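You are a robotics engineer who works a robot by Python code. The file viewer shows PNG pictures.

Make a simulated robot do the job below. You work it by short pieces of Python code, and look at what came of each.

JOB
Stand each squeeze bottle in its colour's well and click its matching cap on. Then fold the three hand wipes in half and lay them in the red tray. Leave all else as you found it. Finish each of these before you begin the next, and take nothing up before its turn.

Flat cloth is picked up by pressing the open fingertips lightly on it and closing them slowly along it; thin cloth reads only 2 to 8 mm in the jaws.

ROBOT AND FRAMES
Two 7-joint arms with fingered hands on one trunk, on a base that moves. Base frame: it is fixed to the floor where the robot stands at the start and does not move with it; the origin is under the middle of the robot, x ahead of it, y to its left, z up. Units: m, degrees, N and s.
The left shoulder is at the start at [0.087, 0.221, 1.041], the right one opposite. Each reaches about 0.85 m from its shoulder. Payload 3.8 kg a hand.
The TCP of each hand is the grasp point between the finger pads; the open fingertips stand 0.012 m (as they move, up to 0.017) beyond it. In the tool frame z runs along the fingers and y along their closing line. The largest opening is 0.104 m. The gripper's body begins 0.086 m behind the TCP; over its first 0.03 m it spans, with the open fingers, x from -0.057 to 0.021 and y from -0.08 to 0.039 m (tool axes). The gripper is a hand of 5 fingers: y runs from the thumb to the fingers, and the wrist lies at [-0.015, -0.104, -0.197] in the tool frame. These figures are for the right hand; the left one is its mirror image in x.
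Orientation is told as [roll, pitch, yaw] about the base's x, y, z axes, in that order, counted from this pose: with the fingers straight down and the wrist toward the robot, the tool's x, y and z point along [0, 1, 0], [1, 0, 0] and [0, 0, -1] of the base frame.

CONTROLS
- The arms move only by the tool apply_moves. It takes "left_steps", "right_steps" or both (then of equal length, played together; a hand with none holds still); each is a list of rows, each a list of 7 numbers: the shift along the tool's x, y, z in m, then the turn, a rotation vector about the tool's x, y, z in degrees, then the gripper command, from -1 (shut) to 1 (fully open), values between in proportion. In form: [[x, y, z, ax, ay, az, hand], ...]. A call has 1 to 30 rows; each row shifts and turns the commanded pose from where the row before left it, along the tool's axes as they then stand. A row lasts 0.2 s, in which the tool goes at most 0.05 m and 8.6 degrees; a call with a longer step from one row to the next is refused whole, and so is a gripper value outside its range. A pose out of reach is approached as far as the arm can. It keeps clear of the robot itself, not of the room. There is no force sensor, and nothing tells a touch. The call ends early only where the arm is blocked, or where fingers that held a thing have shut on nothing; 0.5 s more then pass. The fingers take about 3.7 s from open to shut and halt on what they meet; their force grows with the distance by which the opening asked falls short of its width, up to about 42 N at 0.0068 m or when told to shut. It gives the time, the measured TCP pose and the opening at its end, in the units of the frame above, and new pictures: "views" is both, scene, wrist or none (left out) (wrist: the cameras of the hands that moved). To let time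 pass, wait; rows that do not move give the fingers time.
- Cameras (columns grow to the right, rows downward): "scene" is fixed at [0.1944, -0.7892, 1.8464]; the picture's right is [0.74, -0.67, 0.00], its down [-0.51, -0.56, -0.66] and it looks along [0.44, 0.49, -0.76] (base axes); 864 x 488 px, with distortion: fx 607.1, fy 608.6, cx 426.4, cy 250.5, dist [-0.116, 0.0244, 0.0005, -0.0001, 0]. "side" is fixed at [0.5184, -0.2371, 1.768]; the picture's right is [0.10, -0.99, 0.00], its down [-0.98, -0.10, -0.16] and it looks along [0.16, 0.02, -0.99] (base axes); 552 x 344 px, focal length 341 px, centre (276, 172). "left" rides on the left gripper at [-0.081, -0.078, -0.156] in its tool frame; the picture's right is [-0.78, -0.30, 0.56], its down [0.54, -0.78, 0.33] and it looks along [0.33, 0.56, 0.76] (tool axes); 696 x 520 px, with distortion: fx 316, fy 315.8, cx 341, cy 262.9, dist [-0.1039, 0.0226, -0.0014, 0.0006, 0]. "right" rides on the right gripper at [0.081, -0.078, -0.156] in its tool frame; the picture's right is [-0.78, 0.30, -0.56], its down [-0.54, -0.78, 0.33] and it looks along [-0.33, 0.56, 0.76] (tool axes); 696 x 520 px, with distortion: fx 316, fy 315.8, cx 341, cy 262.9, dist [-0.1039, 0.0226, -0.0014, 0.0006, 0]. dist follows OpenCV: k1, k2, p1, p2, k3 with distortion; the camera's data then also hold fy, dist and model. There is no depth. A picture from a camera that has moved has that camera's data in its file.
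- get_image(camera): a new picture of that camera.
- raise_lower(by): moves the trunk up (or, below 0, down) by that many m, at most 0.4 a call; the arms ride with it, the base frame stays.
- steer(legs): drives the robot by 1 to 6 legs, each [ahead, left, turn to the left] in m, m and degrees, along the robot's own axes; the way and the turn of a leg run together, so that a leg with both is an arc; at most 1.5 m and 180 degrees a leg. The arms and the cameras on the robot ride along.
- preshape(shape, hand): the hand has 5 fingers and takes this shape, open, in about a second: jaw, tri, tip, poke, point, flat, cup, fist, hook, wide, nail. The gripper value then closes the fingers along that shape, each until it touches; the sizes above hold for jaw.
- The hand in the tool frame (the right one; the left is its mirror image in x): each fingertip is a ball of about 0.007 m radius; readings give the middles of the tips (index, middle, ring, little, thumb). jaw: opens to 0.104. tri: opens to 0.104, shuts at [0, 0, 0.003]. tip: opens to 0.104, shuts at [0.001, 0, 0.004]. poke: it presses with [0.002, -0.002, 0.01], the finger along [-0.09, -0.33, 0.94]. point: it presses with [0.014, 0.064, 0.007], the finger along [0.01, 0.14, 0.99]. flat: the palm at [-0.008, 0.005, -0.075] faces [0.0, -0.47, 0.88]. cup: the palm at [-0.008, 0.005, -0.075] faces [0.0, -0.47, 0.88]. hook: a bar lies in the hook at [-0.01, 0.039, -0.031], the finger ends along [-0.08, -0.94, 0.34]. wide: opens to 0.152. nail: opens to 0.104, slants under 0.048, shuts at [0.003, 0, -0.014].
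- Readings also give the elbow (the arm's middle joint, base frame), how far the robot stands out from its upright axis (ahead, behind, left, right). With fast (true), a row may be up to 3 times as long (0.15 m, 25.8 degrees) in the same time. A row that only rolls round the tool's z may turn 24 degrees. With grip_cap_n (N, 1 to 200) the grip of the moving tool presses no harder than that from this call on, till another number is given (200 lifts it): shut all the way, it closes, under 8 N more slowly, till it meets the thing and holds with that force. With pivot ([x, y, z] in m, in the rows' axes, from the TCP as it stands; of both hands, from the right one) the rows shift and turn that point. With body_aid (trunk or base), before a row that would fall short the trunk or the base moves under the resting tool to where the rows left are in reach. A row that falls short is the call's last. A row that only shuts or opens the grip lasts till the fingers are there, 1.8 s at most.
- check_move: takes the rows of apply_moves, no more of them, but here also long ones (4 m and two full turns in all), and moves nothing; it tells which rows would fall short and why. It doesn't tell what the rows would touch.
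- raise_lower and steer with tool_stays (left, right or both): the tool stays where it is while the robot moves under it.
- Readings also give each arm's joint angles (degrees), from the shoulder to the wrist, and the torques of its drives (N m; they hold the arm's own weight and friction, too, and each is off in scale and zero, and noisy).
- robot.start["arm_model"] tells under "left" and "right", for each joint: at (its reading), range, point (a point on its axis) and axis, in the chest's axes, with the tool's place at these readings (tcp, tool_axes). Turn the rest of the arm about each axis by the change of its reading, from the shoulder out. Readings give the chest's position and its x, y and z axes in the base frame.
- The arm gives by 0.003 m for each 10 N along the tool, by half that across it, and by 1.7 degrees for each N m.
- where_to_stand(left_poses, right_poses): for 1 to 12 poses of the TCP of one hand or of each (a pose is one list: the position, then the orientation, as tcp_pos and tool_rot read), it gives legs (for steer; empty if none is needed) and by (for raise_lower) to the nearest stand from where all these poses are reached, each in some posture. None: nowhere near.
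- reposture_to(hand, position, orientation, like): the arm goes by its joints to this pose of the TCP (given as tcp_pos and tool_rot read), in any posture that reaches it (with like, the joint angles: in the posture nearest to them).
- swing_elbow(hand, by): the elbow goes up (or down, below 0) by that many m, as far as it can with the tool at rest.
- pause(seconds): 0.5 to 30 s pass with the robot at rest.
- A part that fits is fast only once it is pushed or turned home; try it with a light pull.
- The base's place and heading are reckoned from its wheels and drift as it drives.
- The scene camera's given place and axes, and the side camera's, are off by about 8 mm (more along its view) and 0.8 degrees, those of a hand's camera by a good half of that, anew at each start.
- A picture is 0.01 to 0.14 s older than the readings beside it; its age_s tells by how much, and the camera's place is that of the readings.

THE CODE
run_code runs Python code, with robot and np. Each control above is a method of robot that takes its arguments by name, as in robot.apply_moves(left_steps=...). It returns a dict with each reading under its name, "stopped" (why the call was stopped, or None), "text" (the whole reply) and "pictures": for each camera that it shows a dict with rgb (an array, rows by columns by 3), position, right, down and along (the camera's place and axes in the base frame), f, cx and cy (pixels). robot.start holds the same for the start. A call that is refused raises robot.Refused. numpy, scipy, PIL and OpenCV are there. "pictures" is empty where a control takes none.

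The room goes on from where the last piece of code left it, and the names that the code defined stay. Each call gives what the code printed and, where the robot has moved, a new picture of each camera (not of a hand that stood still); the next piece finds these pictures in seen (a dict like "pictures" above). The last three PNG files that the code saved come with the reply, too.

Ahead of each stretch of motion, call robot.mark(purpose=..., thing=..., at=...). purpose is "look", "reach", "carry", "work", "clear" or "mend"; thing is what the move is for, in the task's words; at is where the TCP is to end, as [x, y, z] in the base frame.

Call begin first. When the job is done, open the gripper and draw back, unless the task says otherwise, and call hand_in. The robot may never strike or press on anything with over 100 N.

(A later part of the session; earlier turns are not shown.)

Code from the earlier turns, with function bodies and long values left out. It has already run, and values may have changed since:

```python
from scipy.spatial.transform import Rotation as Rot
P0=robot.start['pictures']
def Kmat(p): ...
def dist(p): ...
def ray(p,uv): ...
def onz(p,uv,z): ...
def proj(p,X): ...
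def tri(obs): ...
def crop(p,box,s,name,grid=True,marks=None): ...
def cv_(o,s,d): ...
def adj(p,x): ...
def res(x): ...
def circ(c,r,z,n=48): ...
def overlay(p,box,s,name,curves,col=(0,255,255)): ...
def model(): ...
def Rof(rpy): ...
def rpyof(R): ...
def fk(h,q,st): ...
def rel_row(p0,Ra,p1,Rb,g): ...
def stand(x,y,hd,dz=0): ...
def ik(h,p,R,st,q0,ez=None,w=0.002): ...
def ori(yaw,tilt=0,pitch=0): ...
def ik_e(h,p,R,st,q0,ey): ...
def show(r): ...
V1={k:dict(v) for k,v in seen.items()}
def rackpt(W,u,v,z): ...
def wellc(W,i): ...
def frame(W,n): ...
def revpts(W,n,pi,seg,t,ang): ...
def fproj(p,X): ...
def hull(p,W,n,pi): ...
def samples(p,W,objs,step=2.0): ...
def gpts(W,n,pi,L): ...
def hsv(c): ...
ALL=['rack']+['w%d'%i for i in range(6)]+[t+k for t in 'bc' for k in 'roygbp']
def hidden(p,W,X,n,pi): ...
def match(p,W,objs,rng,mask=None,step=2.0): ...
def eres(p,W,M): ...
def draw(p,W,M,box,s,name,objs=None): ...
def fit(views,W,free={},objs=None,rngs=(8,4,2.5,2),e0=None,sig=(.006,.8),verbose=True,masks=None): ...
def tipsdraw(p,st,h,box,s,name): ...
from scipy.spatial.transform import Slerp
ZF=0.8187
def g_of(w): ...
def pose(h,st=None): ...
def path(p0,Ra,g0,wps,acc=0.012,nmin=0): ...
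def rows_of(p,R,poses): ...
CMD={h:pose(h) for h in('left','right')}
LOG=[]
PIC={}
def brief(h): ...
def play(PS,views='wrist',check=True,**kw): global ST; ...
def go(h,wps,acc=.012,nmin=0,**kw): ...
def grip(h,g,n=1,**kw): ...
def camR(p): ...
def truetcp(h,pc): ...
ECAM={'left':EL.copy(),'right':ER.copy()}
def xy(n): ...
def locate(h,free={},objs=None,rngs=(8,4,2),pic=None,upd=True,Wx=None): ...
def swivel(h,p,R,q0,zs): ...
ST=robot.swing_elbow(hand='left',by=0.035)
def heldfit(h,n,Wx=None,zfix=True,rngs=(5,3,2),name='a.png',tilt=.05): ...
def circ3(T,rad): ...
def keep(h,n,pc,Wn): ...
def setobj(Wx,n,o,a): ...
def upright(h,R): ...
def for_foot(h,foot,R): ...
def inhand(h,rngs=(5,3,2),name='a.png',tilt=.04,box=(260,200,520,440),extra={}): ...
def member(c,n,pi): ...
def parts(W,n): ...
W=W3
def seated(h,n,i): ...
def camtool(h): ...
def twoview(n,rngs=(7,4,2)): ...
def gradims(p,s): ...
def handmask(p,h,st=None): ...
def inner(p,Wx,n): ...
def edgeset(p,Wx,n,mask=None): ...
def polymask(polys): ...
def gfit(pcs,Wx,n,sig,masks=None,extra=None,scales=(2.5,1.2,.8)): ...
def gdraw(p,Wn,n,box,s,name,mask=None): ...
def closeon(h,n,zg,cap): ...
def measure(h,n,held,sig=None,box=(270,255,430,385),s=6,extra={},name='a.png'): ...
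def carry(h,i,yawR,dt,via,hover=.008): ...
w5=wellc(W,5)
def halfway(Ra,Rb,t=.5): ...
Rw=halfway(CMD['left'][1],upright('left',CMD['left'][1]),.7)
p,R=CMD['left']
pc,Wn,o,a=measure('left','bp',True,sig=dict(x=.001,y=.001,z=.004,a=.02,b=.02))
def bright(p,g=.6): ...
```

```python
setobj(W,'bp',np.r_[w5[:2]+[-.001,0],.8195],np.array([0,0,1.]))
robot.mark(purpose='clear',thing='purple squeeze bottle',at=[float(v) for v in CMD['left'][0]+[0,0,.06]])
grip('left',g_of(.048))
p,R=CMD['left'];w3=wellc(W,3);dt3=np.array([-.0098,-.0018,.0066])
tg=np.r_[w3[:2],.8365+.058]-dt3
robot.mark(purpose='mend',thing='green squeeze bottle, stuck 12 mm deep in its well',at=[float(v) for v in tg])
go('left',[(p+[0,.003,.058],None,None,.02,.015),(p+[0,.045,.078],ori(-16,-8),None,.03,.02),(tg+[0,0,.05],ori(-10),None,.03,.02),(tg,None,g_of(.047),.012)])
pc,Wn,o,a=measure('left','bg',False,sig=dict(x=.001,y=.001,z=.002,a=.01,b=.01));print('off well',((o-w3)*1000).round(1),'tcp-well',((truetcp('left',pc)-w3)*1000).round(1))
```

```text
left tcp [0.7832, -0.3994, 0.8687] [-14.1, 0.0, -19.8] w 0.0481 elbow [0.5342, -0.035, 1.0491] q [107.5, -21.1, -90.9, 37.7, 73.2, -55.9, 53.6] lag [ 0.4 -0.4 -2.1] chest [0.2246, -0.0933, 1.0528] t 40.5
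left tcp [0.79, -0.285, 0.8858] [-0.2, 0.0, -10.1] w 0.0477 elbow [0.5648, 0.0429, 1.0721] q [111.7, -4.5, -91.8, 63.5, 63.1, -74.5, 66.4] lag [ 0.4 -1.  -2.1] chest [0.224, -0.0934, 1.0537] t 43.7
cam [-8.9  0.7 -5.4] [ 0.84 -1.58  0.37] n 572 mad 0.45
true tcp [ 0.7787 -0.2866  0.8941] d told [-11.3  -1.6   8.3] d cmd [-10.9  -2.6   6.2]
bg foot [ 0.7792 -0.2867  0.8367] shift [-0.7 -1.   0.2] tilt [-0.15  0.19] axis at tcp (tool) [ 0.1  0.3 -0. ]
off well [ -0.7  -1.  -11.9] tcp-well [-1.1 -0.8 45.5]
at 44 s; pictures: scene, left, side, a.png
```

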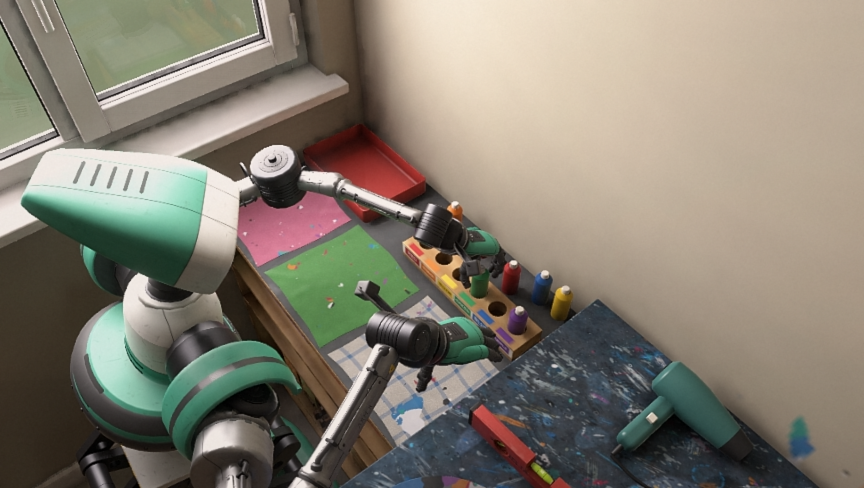

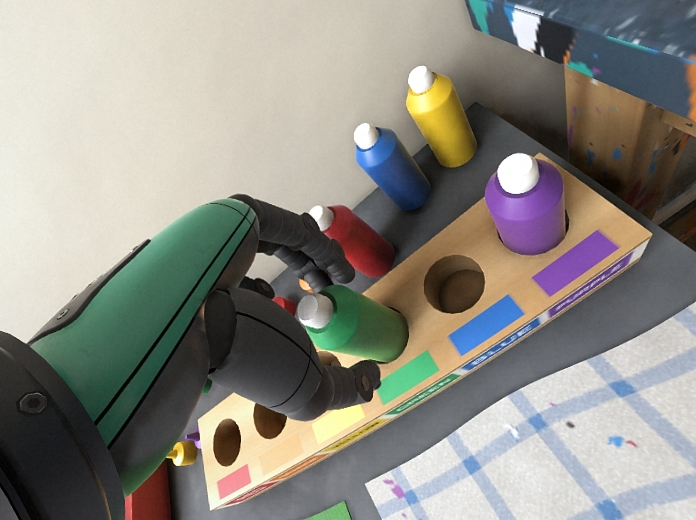

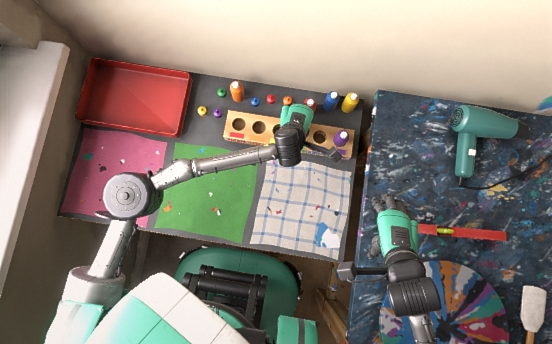

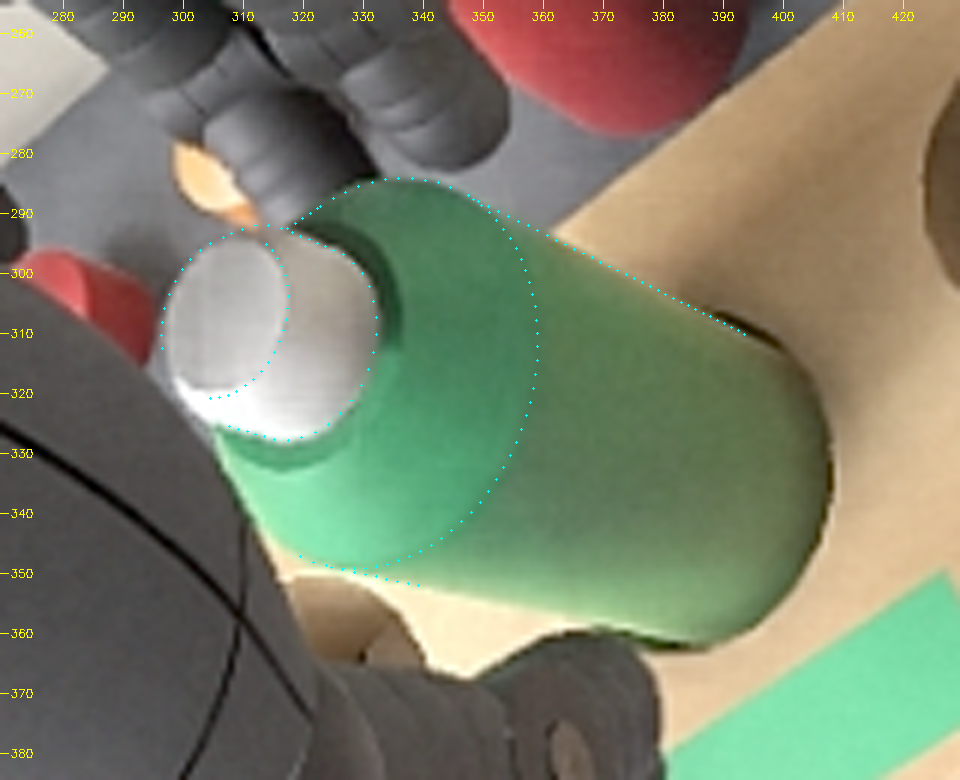

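```python
pc,Wn,M=locate('left',free=dict(bpx=.002,bpy=.002,bpz=.003,bpa=.02,bpb=.02),objs=[o for o in ALL if o!='bg'])
print('purple',((frame(Wn,'bp')[0]-w5)*1000).round(1),np.degrees(frame(Wn,'bp')[3][:2]))
for k in 'xyzab': W['bp'+k]=Wn['bp'+k]
pc,Wn,o,a=measure('left','bg',False,sig=dict(x=.001,y=.001,z=.002,a=.01,b=.01));print('off well',((o-w3)*1000).round(1))
for k in 'xyzab': W['bg'+k]=Wn['bg'+k]
closeon('left','bg',.8945,10)
p,R=CMD['left'];print(ST['left_joint torques'])
go('left',[(p+[0,0,.017],None,None,.005)]);print(ST['left_joint torques'])
pc,Wn,o,a=measure('left','bg',True,sig=dict(x=.002,y=.002,z=.001,a=.03,b=.03));print('off well',((o-w3)*1000).round(1))
```

```text
cam [-6.1  2.  -3.9] [ 0.6  -0.86  0.25] n 585 mad 0.21
true tcp [ 0.7798 -0.286   0.8943] d told [-10.2  -1.    8.5] d cmd [-9.8 -2.1  6.4]
purple [  0.8   0.4 -28.2] [-0.494   0.1489]
cam [-6.1  2.  -3.8] [ 0.6  -0.84  0.24] n 583 mad 0.2
true tcp [ 0.7798 -0.286   0.8943] d told [-10.2  -1.    8.5] d cmd [-9.8 -2.1  6.4]
bg foot [ 0.7796 -0.2863  0.8372] shift [-0.2 -0.6  0.7] tilt [0.32 0.26] axis at tcp (tool) [-0.   0.1  0. ]
off well [ -0.2  -0.6 -11.4]
left tcp [0.7904, -0.2854, 0.8858] [-0.2, 0.0, -10.1] w 0.0292 elbow [0.5652, 0.0419, 1.0721] q [111.7, -4.6, -91.8, 63.3, 63.1, -74.4, 66.3] lag [ 0.6 -1.4 -2.3] chest [0.2241, -0.0934, 1.0536] t 45.6
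[-0.0081, 0.0196, 0.0043] [0.0092, 0.0207, 0.0041] [-0.0009, -0.0229, 0.0028] (array([ 0.0049, -0.0012]), array([ 0.0002, -0.002 , -0.0019]))
[19.15, 0.49, 7.29, -0.22, -0.89, 0.32, -0.03]
left tcp [0.7905, -0.2847, 0.9026] [-0.1, 0.0, -10.1] w 0.0285 elbow [0.5639, 0.0421, 1.0792] q [112.9, -4.7, -90.3, 62.9, 63.9, -75.9, 65.2] lag [ 0.7 -0.7 -2.5] chest [0.2249, -0.0934, 1.0535] t 46.8
[22.29, -0.17, 9.45, -0.8, -1.22, 0.77, -0.04]
cam [-11.3   0.8  -7.7] [ 0.71 -2.07  0.41] n 433 mad 0.62
true tcp [ 0.7781 -0.2864  0.9091] d told [-12.4  -1.7   6.5] d cmd [-11.6  -2.4   4. ]
bg foot [ 0.7797 -0.2848  0.8513] shift [ 0.6  1.8 -0.7] tilt [-1.23 -1.06] axis at tcp (tool) [ 0.6  0.2 -0. ]
off well [-0.1  1.   2.7]
at 47 s; pictures: scene, left, side, a.png
```

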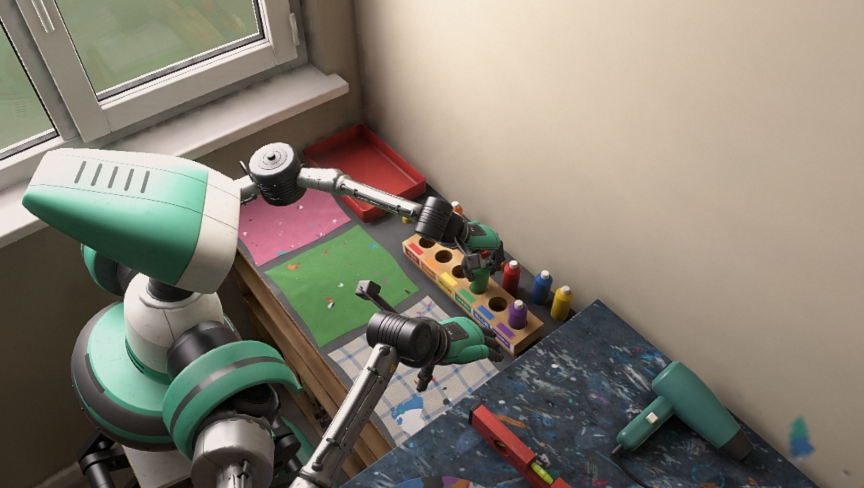

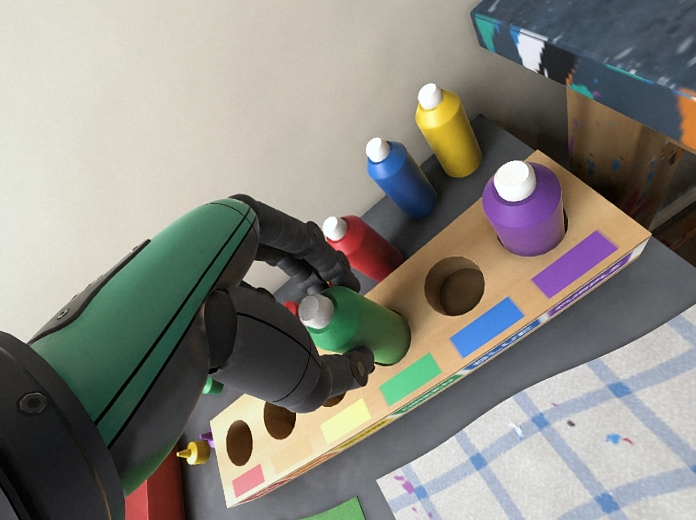

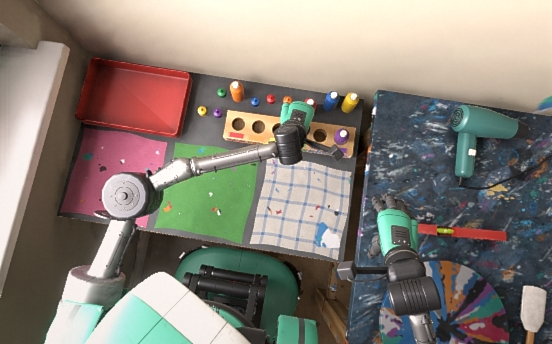

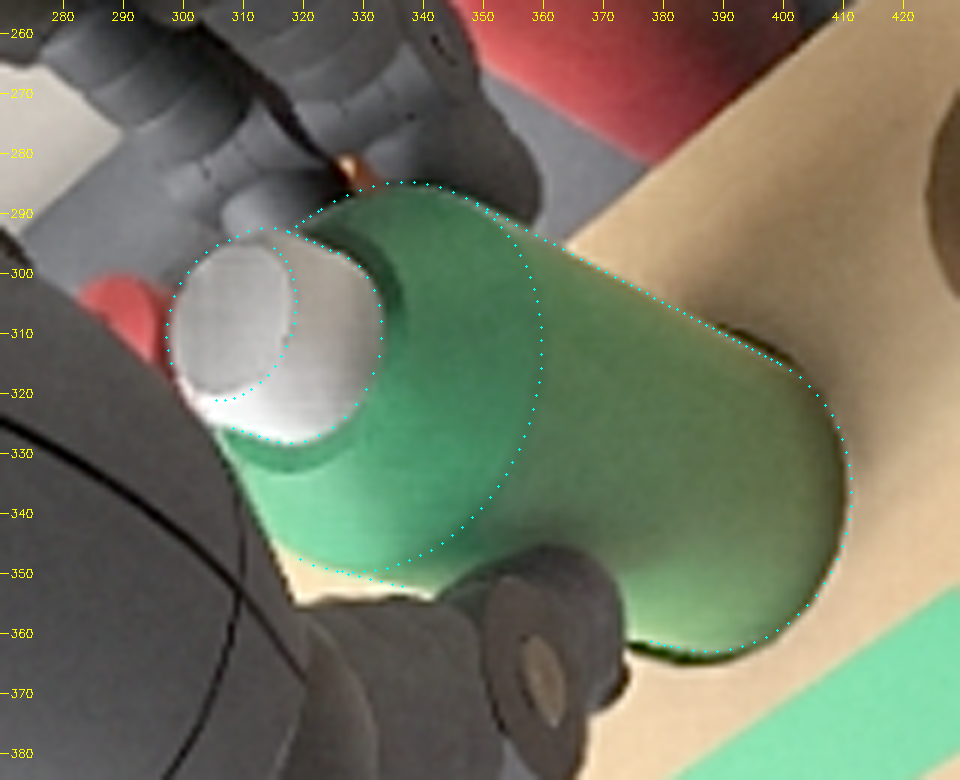

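```python
p,R=CMD['left']
robot.mark(purpose='mend',thing='green squeeze bottle, wedged in its well; rack back down',at=[float(v) for v in p-[0,0,.02]])
go('left',[(p+[0,0,-.020],None,None,.004)]);print(ST['left_joint torques'])
ECAM['left']=np.r_[-.0061,.002,-.0038,np.radians([.6,-.85,.24])]
RK=dict(rx=.003,ry=.003,ra=.02,bpx=.003,bpy=.003)
pc,Wn,o,a=measure('left','bg',True,sig=dict(x=.002,y=.002,z=.001,a=.03,b=.03),extra=RK);print('off well',((o-wellc(Wn,3))*1000).round(1),[round((Wn[k]-W[k])*1000,1) for k in RK])
```

```text
left tcp [0.7916, -0.2852, 0.8908] [-0.3, -0.5, -10.1] w 0.0292 elbow [0.565, 0.042, 1.071] q [111.5, -4.6, -90.9, 63.2, 62.4, -74.7, 65.9] lag [ 1.8 -1.2  5.7] chest [0.2233, -0.0932, 1.0539] t 48.1
[13.38, 0.08, 4.3, 0.72, 0.31, -0.27, -0.15]
cam [-6.6  1.8 -4.2] [ 0.61 -0.94  0.23] n 604 mad 0.17
true tcp [ 0.7811 -0.2864  0.8991] d told [-10.5  -1.2   8.3] d cmd [-8.6 -2.4 14. ]
bg foot [ 0.7817 -0.2872  0.8419] shift [-0.3 -2.   0.7] tilt [0.41 1.35] axis at tcp (tool) [0.7 0.8 0. ]
off well [ 0.6  0.  -6.7] [np.float64(1.1), np.float64(-1.4), np.float64(3.9), np.float64(1.6), np.float64(-1.4)]
at 48 s; pictures: scene, left, side, a.png
```

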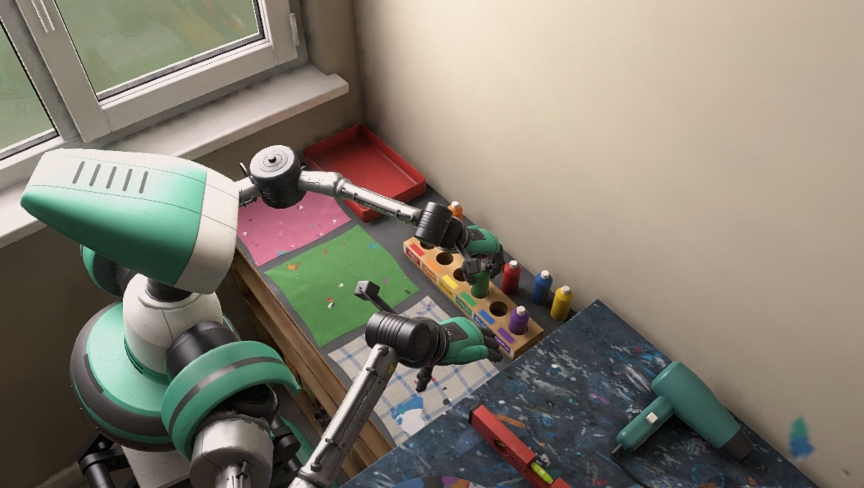

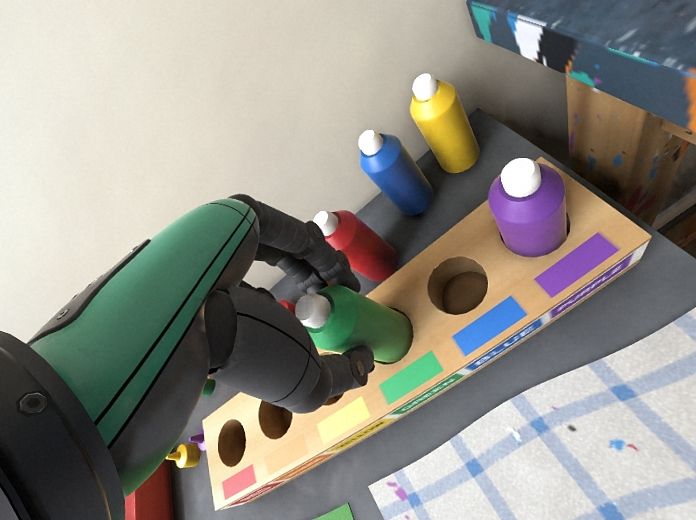

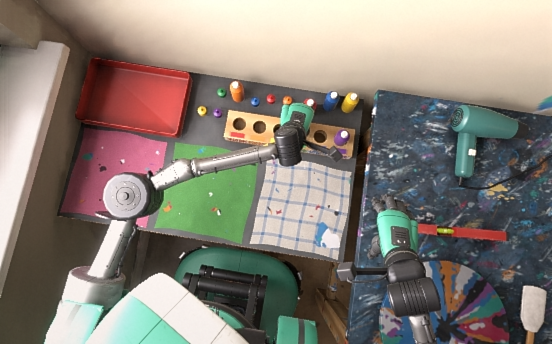

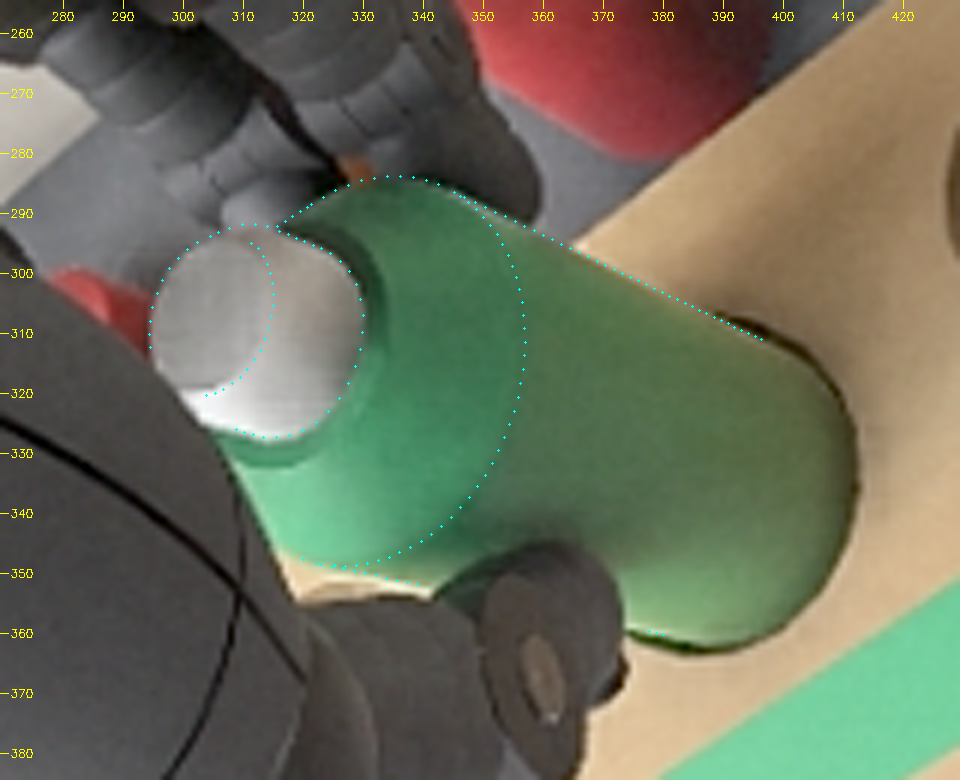

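```python
for k in RK: W[k]=Wn[k]
p,R=CMD['left']
go('left',[(p+[.001,0,0],ori(-30),None,.02)]);print(ST['left_joint torques'])
pc,Wn,o,a=measure('left','bg',True,sig=dict(x=.002,y=.002,z=.001,a=.03,b=.03),extra=RK);print('off well',((o-wellc(Wn,3))*1000).round(1),[round(float(Wn[k]-W[k])*1000,1) for k in RK])
```

```text
left tcp [0.7912, -0.2857, 0.8891] [-0.1, -0.3, -29.4] w 0.03 elbow [0.5709, 0.0679, 1.065] q [110.2, 0.5, -89.1, 66.1, 68.2, -65.4, 45.5] lag [ 0.4 -1.7  4. ] chest [0.2238, -0.0932, 1.053] t 49.8
[15.28, -0.17, 5.72, 0.59, -0.02, 0.19, -0.36]
cam [-5.3 -0.4 -4.2] [ 0.52 -0.95  0.22] n 662 mad 0.17
true tcp [ 0.781  -0.2868  0.8972] d told [-10.2  -1.1   8.1] d cmd [-9.8 -2.8 12.2]
bg foot [ 0.7799 -0.288   0.8411] shift [-1.2 -0.8  1.1] tilt [0.77 1.31] axis at tcp (tool) [-0.1 -0.3 -0. ]
off well [-1.4 -0.9 -7.5] [0.2, 0.1, -0.4, 0.3, -0.0]
at 50 s; pictures: scene, left, side, a.png
```

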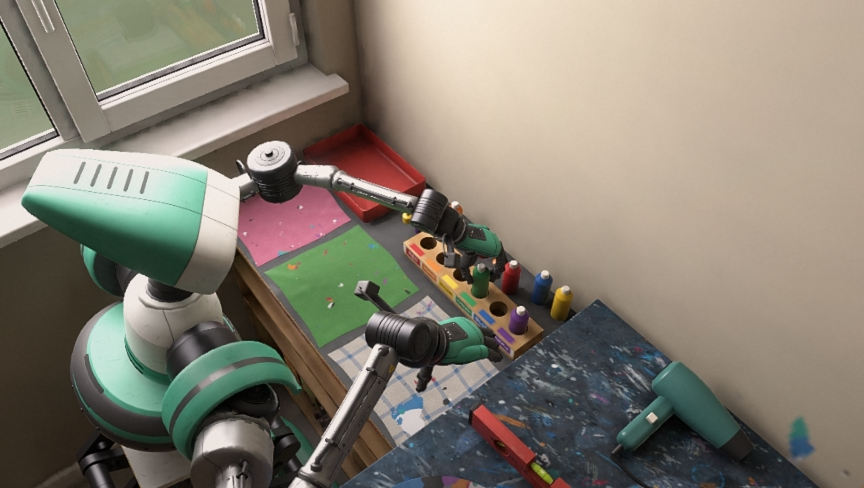

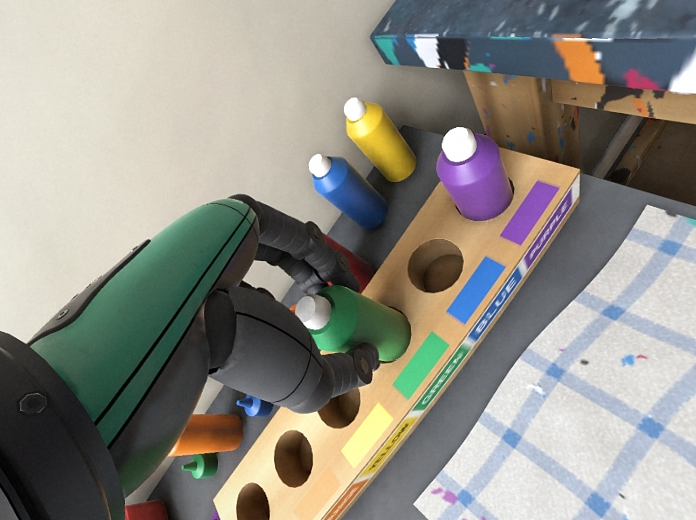

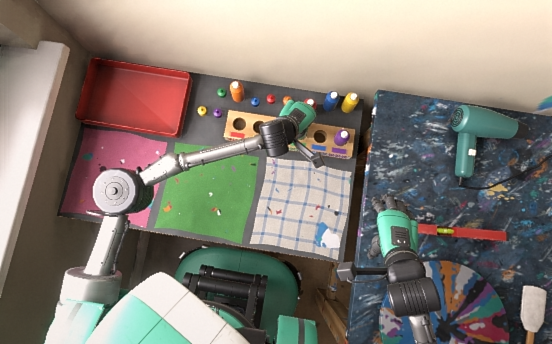

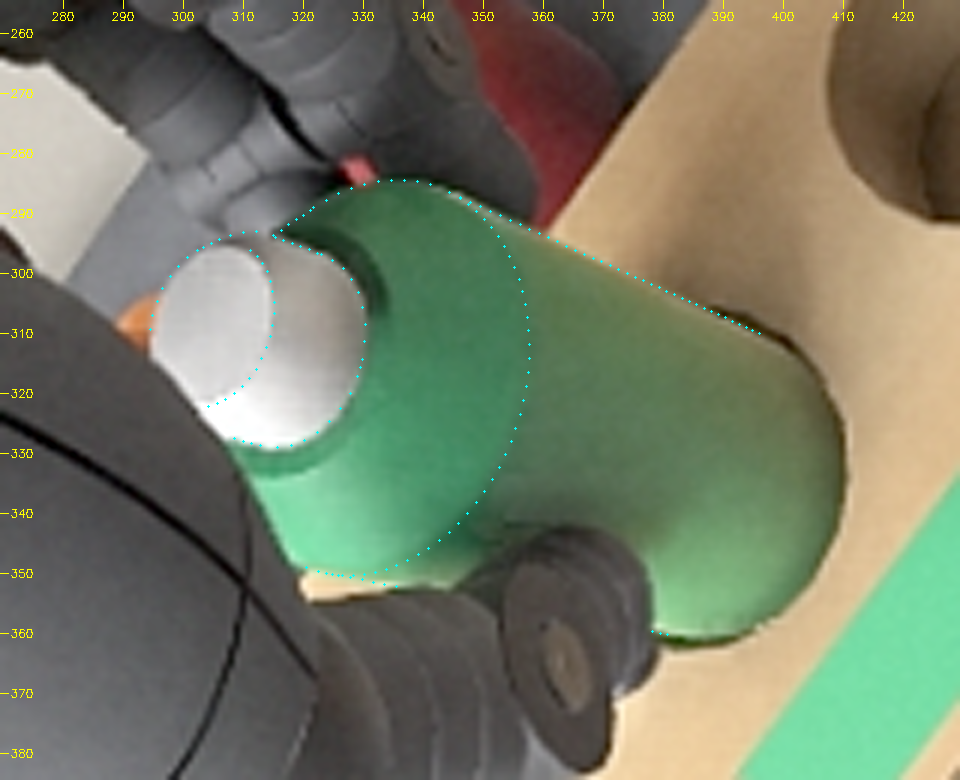

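```python
for k in RK: W[k]=Wn[k]
p,R=CMD['left']
go('left',[(p+[.0003,.0003,0],ori(8),None,.025)],grip_cap_n=13);print(ST['left_joint torques'],ST['left_fingertips'])
ECAM['left']=np.r_[-.0068,.002,-.0038,np.radians([.7,-.5,.24])]
pc,Wn,o,a=measure('left','bg',True,sig=dict(x=.002,y=.002,z=.001,a=.03,b=.03),extra=RK);print('off well',((o-wellc(Wn,3))*1000).round(1),[round(float(Wn[k]-W[k])*1000,1) for k in RK])
```

```text
left tcp [0.7913, -0.2846, 0.8868] [-0.2, 0.0, 7.6] w 0.0278 elbow [0.5539, 0.008, 1.0729] q [112.9, -11.8, -93.0, 54.9, 62.0, -83.6, 80.1] lag [ 0.2 -0.9  1.7] chest [0.2247, -0.0933, 1.0518] t 52.0
[17.64, 0.23, 5.25, -0.9, -0.61, -0.09, 0.1] [[-0.0088, 0.0183, 0.0042], [0.0088, 0.021, 0.0031], [0.0242, -0.0037, -0.0661], [0.0373, -0.0052, -0.0711], [0.0056, -0.0227, 0.0017]]
cam [-7.2  2.8 -3.4] [ 0.71 -0.65  0.43] n 535 mad 0.2
true tcp [ 0.7813 -0.2862  0.8956] d told [-10.   -1.6   8.8] d cmd [-9.8 -2.5 10.6]
bg foot [ 0.7813 -0.2881  0.8403] shift [0.3 0.1 0.8] tilt [0.02 5.32] axis at tcp (tool) [3.2 0.5 0.3]
off well [ 0.3 -0.4 -8.3] [-0.4, -0.6, 4.2, 0.3, -0.5]
at 52 s; pictures: scene, left, side, a.png
```

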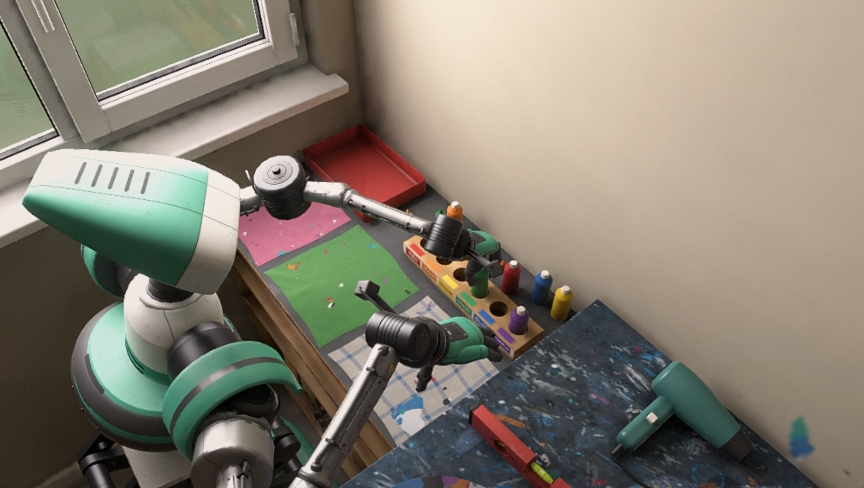

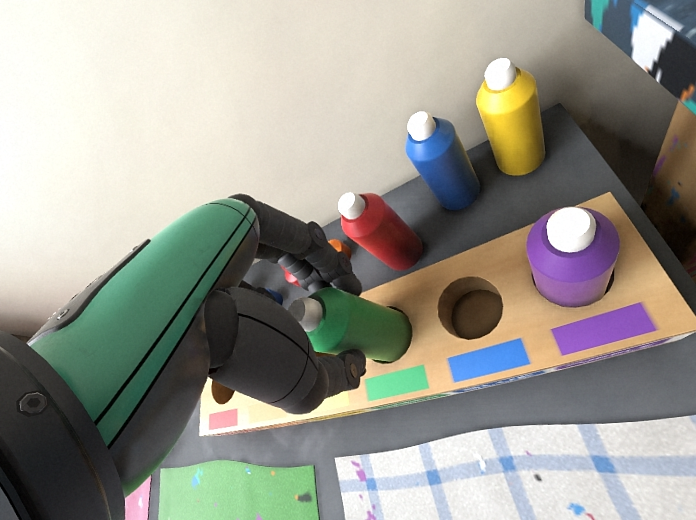

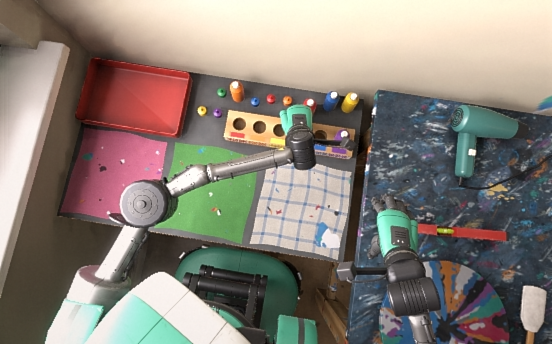

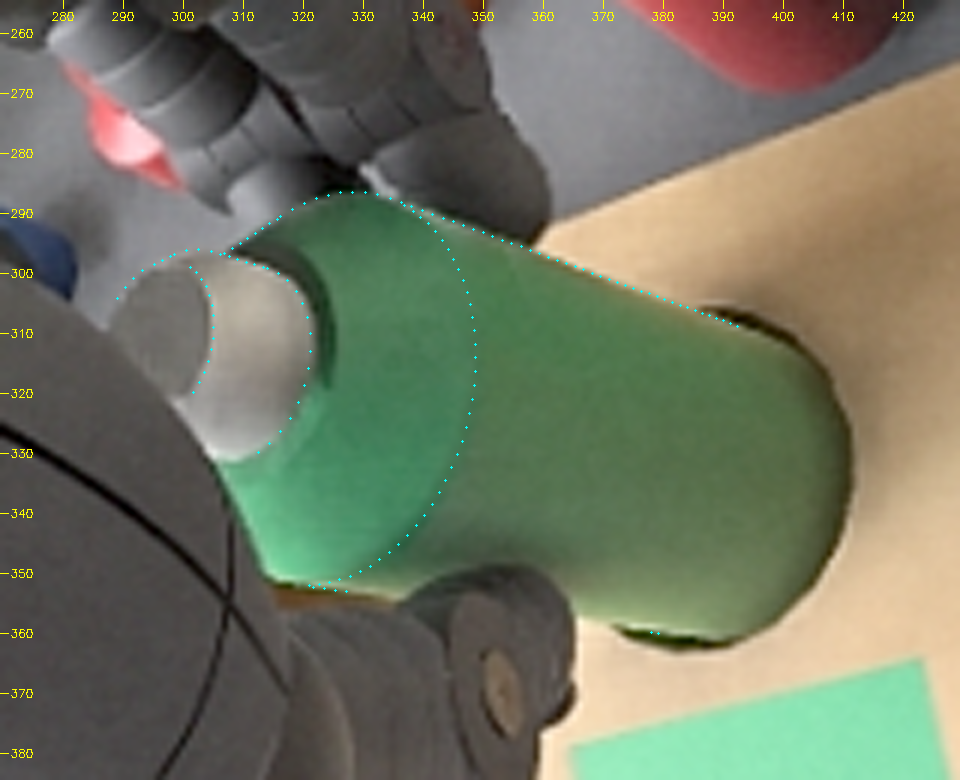

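```python
for k in RK: W[k]=Wn[k]
w3=wellc(W,3);p,R=CMD['left']
go('left',[(p+[0,-.0025,.001],ori(-8),None,.02)]);print(ST['left_joint torques'],ST['left_fingertips'])
ECAM['left']=np.r_[-.0061,.002,-.0038,np.radians([.6,-.85,.24])]
pc,Wn,o,a=measure('left','bg',True,sig=dict(x=.003,y=.003,z=.001,a=.06,b=.06),extra=RK);print('off well',((o-wellc(Wn,3))*1000).round(1),[round(float(Wn[k]-W[k])*1000,1) for k in RK])
```

```text
left tcp [0.7916, -0.2858, 0.8875] [0.0, 0.1, -8.0] w 0.027 elbow [0.5638, 0.0361, 1.0699] q [111.8, -5.9, -91.1, 61.6, 62.5, -76.1, 67.3] lag [0.5 0.4 1.4] chest [0.2246, -0.093, 1.0519] t 53.5
[16.64, -1.62, 6.67, -0.17, -0.39, 0.67, 0.01] [[-0.0075, 0.0204, 0.0047], [0.0103, 0.0193, 0.0033], [0.0242, -0.0037, -0.0661], [0.0373, -0.0052, -0.0711], [-0.0035, -0.023, 0.0028]]
cam [-6.5  2.2 -4.2] [ 0.63 -0.9   0.24] n 587 mad 0.16
true tcp [ 0.7814 -0.287   0.8957] d told [-10.2  -1.2   8.2] d cmd [-9.7 -0.8  9.7]
bg foot [ 0.7715 -0.2967  0.8427] shift [-9.4 -8.2  2.4] tilt [ 9.73 10.84] axis at tcp (tool) [ 0.6 -0.7  0. ]
off well [-9.6 -9.5 -5.8] [0.2, 0.5, -3.5, -0.4, 0.5]
at 54 s; pictures: scene, left, side, a.png
```

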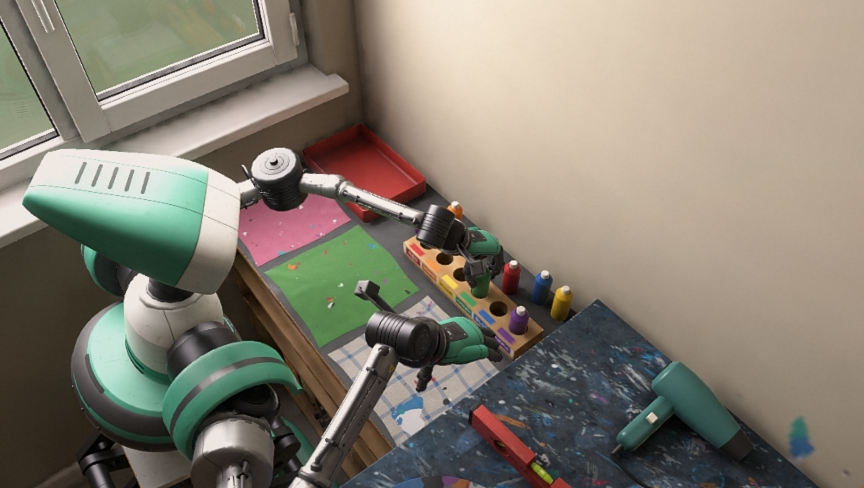

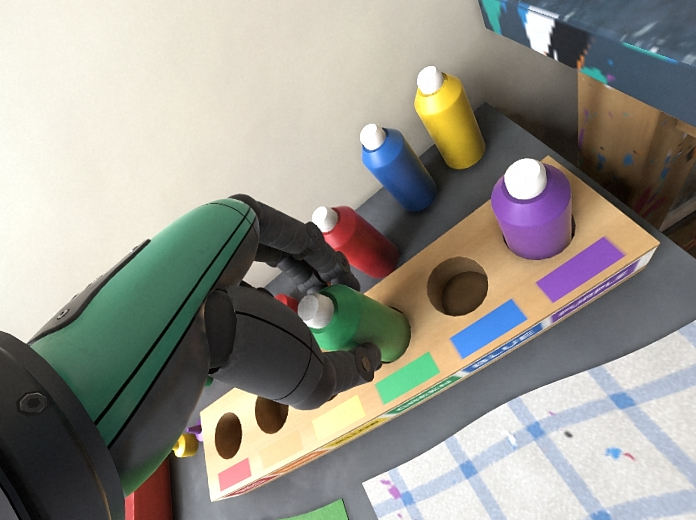

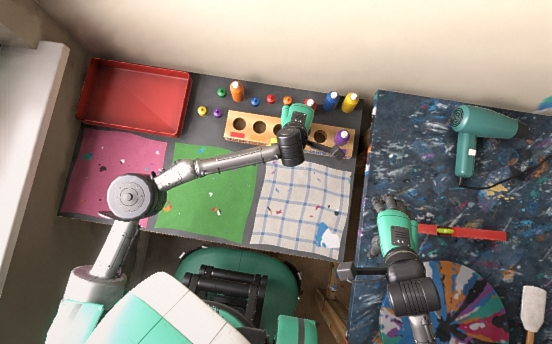

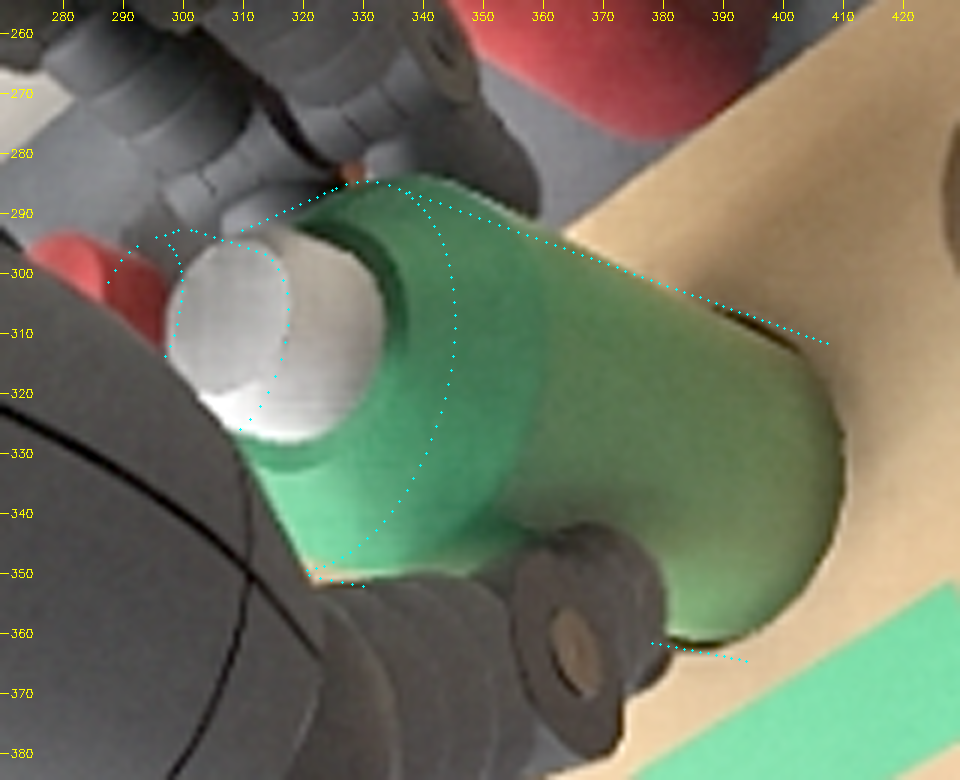

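```python
for k in RK: W[k]=Wn[k]
w3=wellc(W,3);setobj(W,'bg',np.r_[w3[:2],.8385],np.array([0,0,1.]))
pc,Wn,o,a=measure('left','bg',False,sig=dict(x=.001,y=.001,z=.002,a=.02,b=.02));print('off well',((o-w3)*1000).round(1))
grip('left',g_of(.043),views=None)
dt3=np.array([-.0098,-.002,.0063])
top=o+a*.0895
go('left',[(np.r_[(o+a*.08)[:2],o[2]+.080]-dt3,None,None,.012,.005),(top-dt3,None,g_of(.030),.004)])
for k in 'xyzab': W['bg'+k]=Wn['bg'+k]
pc,Wn,o,a=measure('left','bg',False,sig=dict(x=.001,y=.001,z=.002,a=.02,b=.02),box=(290,260,450,390));print('off well',((o-w3)*1000).round(1),'top - tcp',((o+a*.0887-truetcp('left',pc))*1000).round(1))
```

```text
cam [-6.5  2.2 -4.2] [ 0.63 -0.92  0.24] n 594 mad 0.17
true tcp [ 0.7814 -0.287   0.8958] d told [-10.2  -1.2   8.3] d cmd [-9.7 -0.8  9.7]
bg foot [ 0.779  -0.2891  0.8405] shift [-2.2 -1.9  2. ] tilt [0.73 0.53] axis at tcp (tool) [-1.8 -1.5 -0. ]
off well [-2.2 -1.9 -8.1]
left tcp [0.7914, -0.2869, 0.8839] [0.0, 0.0, -8.0] w 0.0418 elbow [0.5639, 0.036, 1.068] q [111.5, -5.9, -91.3, 61.9, 62.2, -75.9, 67.7] lag [ 0.3 -0.7 -2.2] chest [0.2249, -0.0934, 1.0519] t 55.0
left tcp [0.7904, -0.2869, 0.921] [-0.1, 0.0, -8.0] w 0.0303 elbow [0.561, 0.0331, 1.0881] q [114.7, -6.4, -89.6, 60.4, 65.0, -77.9, 65.5] lag [ 0.5 -0.6 -2.7] chest [0.2241, -0.0933, 1.0537] t 56.7
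cam [-6.5  1.9 -4.7] [ 0.67 -0.9   0.28] n 620 mad 0.17
true tcp [ 0.7801 -0.2882  0.9287] d told [-10.3  -1.3   7.7] d cmd [-9.8 -1.9  5. ]
bg foot [ 0.7764 -0.2904  0.8408] shift [-2.6 -1.3  0.3] tilt [2.31 1.26] axis at tcp (tool) [-0.3 -0.2 -0. ]
off well [-4.7 -3.2 -7.7] top - tcp [-0.2 -0.3  0.7]
at 57 s; pictures: scene, left, side, a.png
```

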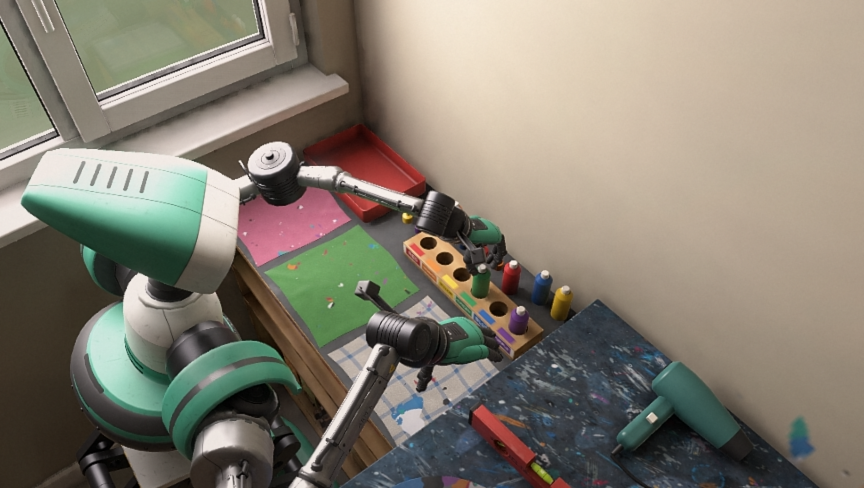

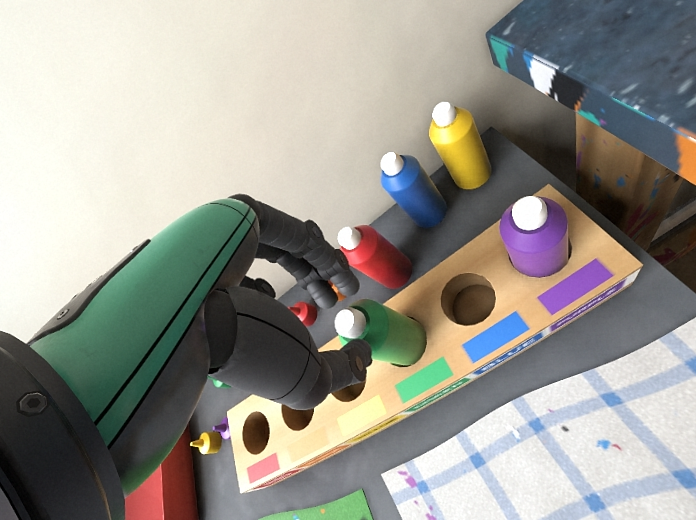

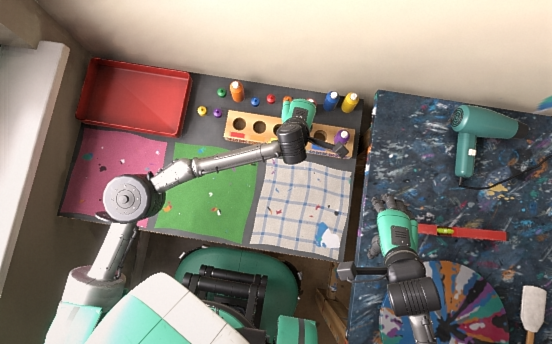

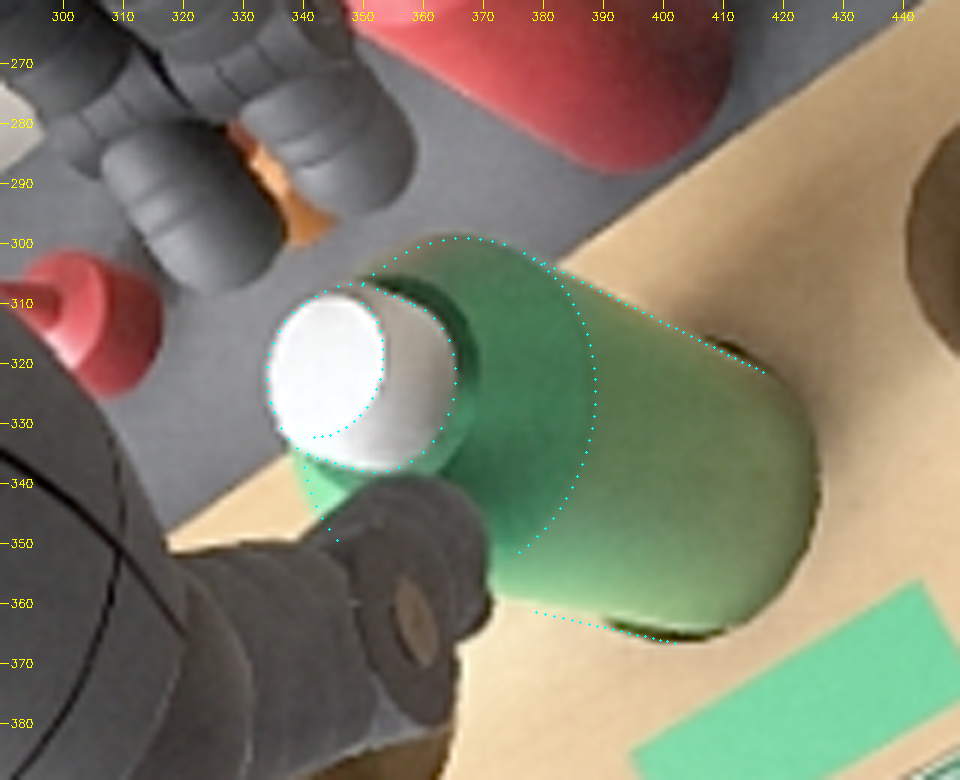

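```python
p,R=CMD['left'];tg=np.r_[w3[:2]+[-.0004,-.0004]-dt3[:2],p[2]]
robot.mark(purpose='mend',thing='green squeeze bottle, pressed down into its well',at=[float(v) for v in tg-[0,0,.022]])
play({'left':[(tg,R,-1),(tg,R,-1)]},check=False,grip_cap_n=18,views=None);print(ST['left_joint torques'],ST['left_fingertips'])
go('left',[(tg-[0,0,.018],None,None,.004)]);print(ST['left_joint torques'],ST['left_fingertips'])
pc,Wn,M=locate('left',free=RK,objs=[o for o in ALL if o!='bg']);print([round(float(Wn[k]-W[k])*1000,1) for k in RK])
crop(bright(PIC['left'],.7),(290,260,450,390),6,'a.png')
```

```text
left tcp [0.7909, -0.2866, 0.9222] [-0.1, -0.1, -8.0] w 0.0092 elbow [0.5602, 0.033, 1.0879] q [114.7, -6.4, -89.5, 60.3, 64.9, -77.9, 65.4] lag [ 0.4 -1.  -1.5] chest [0.2239, -0.0933, 1.0537] t 58.4
[17.16, 0.54, 6.26, -0.47, -0.37, -0.05, -0.12] [[-0.0094, 0.0094, 0.0041], [0.0089, 0.0124, 0.004], [0.0257, -0.0061, -0.0596], [0.0359, -0.0072, -0.0653], [-0.0005, -0.0148, 0.0036]]
left tcp [0.7923, -0.2859, 0.9122] [-0.1, -0.8, -7.9] w 0.0104 elbow [0.5622, 0.035, 1.0819] q [113.6, -6.1, -90.2, 61.1, 63.4, -77.0, 66.5] lag [ 1.8 -0.3  6.5] chest [0.2229, -0.0929, 1.054] t 59.8
[9.54, -1.9, 3.09, 1.86, 1.47, -0.42, -0.2] [[-0.0103, 0.0093, 0.0046], [0.0082, 0.0121, 0.0038], [0.0253, -0.0042, -0.0651], [0.0371, -0.006, -0.0701], [-0.0005, -0.0144, 0.0017]]
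cam [-6.5  1.8 -4.4] [ 0.65 -0.92  0.3 ] n 607 mad 0.17
true tcp [ 0.782  -0.2873  0.9201] d told [-10.3  -1.4   7.9] d cmd [-8.5 -1.7 14.4]
[0.0, -0.1, 0.6, 0.0, -0.1]
at 60 s; pictures: scene, left, side, a.png
```

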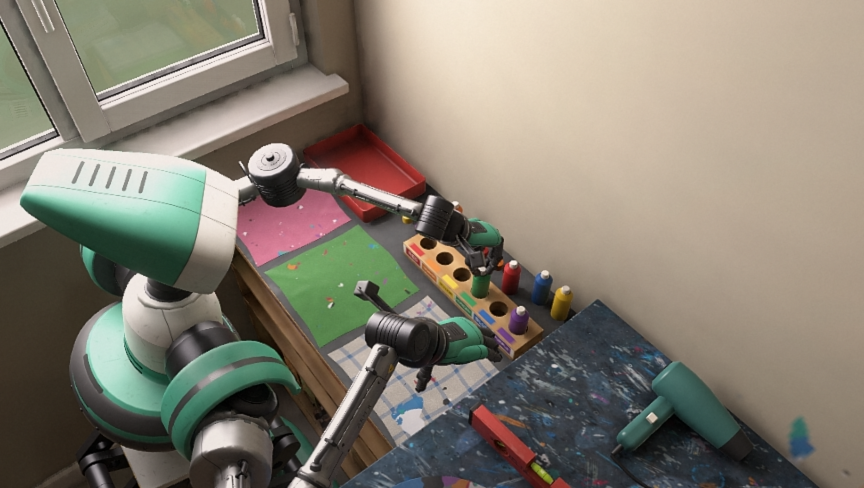

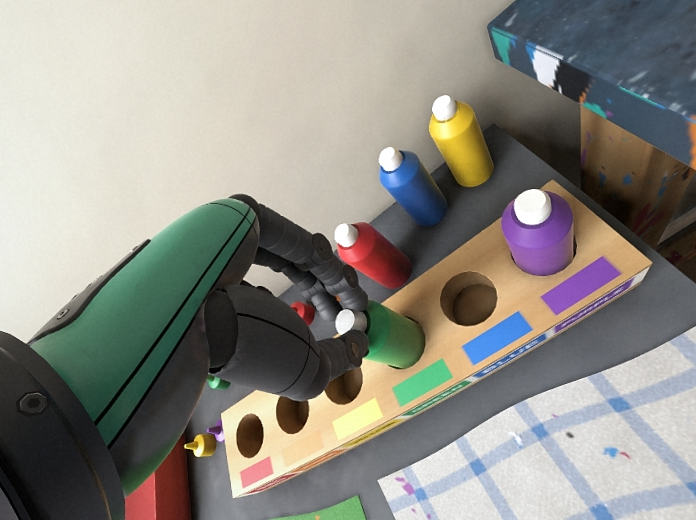

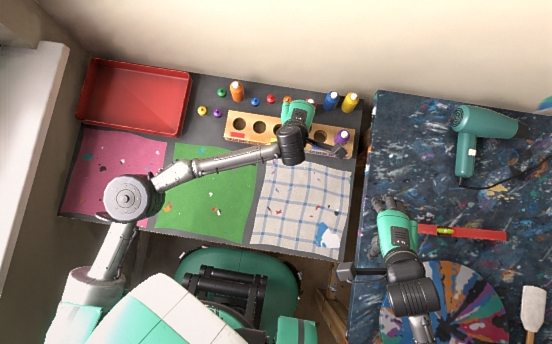

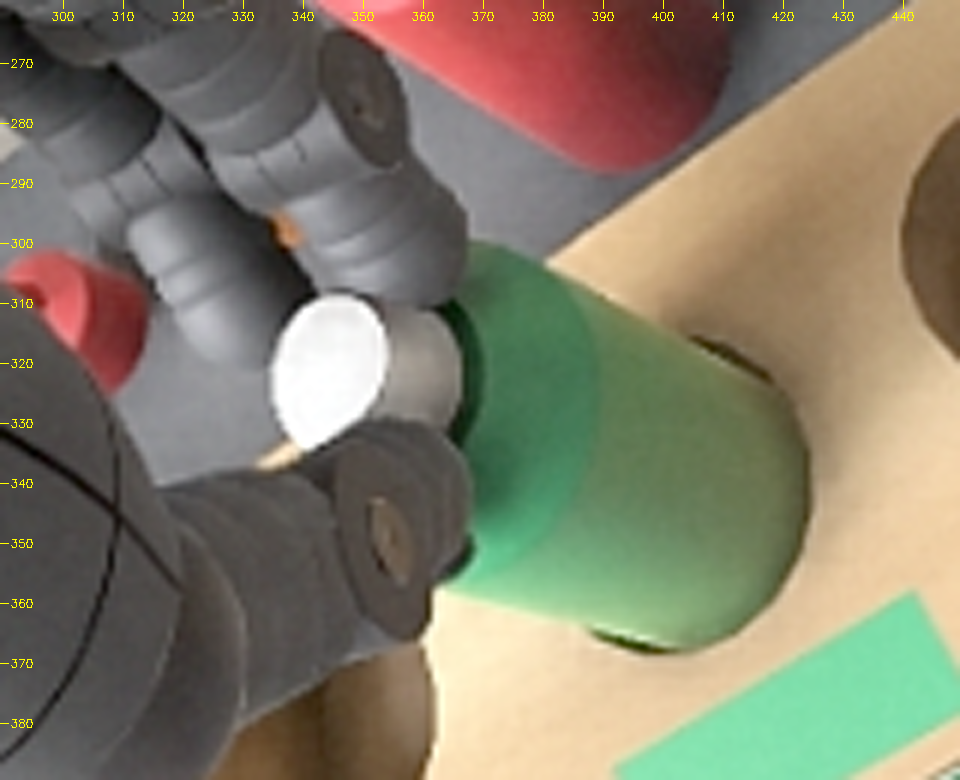

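```python
go('left',[(CMD['left'][0]-[0.001,0,.017],None,None,.004)]);print(ST['left_joint torques'],ST['left_fingertips'])
pc,Wn,M=locate('left',free=RK,objs=[o for o in ALL if o!='bg']);print([round(float(Wn[k]-W[k])*1000,1) for k in RK])
crop(bright(PIC['left'],.7),(290,260,450,390),6,'a.png')
```

```text
left tcp [0.7918, -0.2862, 0.9005] [-0.2, -1.2, -7.9] w 0.0115 elbow [0.5628, 0.036, 1.0761] q [112.3, -5.8, -90.8, 62.0, 61.9, -76.2, 67.6] lag [ 2.3 -0.6 11.8] chest [0.2218, -0.0925, 1.0544] t 61.0
[3.56, -2.39, -0.27, 2.47, 2.61, -0.96, -0.19] [[-0.0091, 0.0099, 0.0036], [0.0082, 0.014, 0.0025], [0.0254, -0.0038, -0.066], [0.0372, -0.0053, -0.0705], [-0.0005, -0.0144, 0.0017]]
cam [-6.1  1.4 -4.1] [ 0.69 -0.83  0.32] n 568 mad 0.18
true tcp [ 0.7815 -0.2876  0.9089] d told [-10.3  -1.4   8.4] d cmd [-8.  -1.9 20.2]
[-0.2, -0.1, 0.0, -0.2, -0.1]
at 61 s; pictures: scene, left, side, a.png
```

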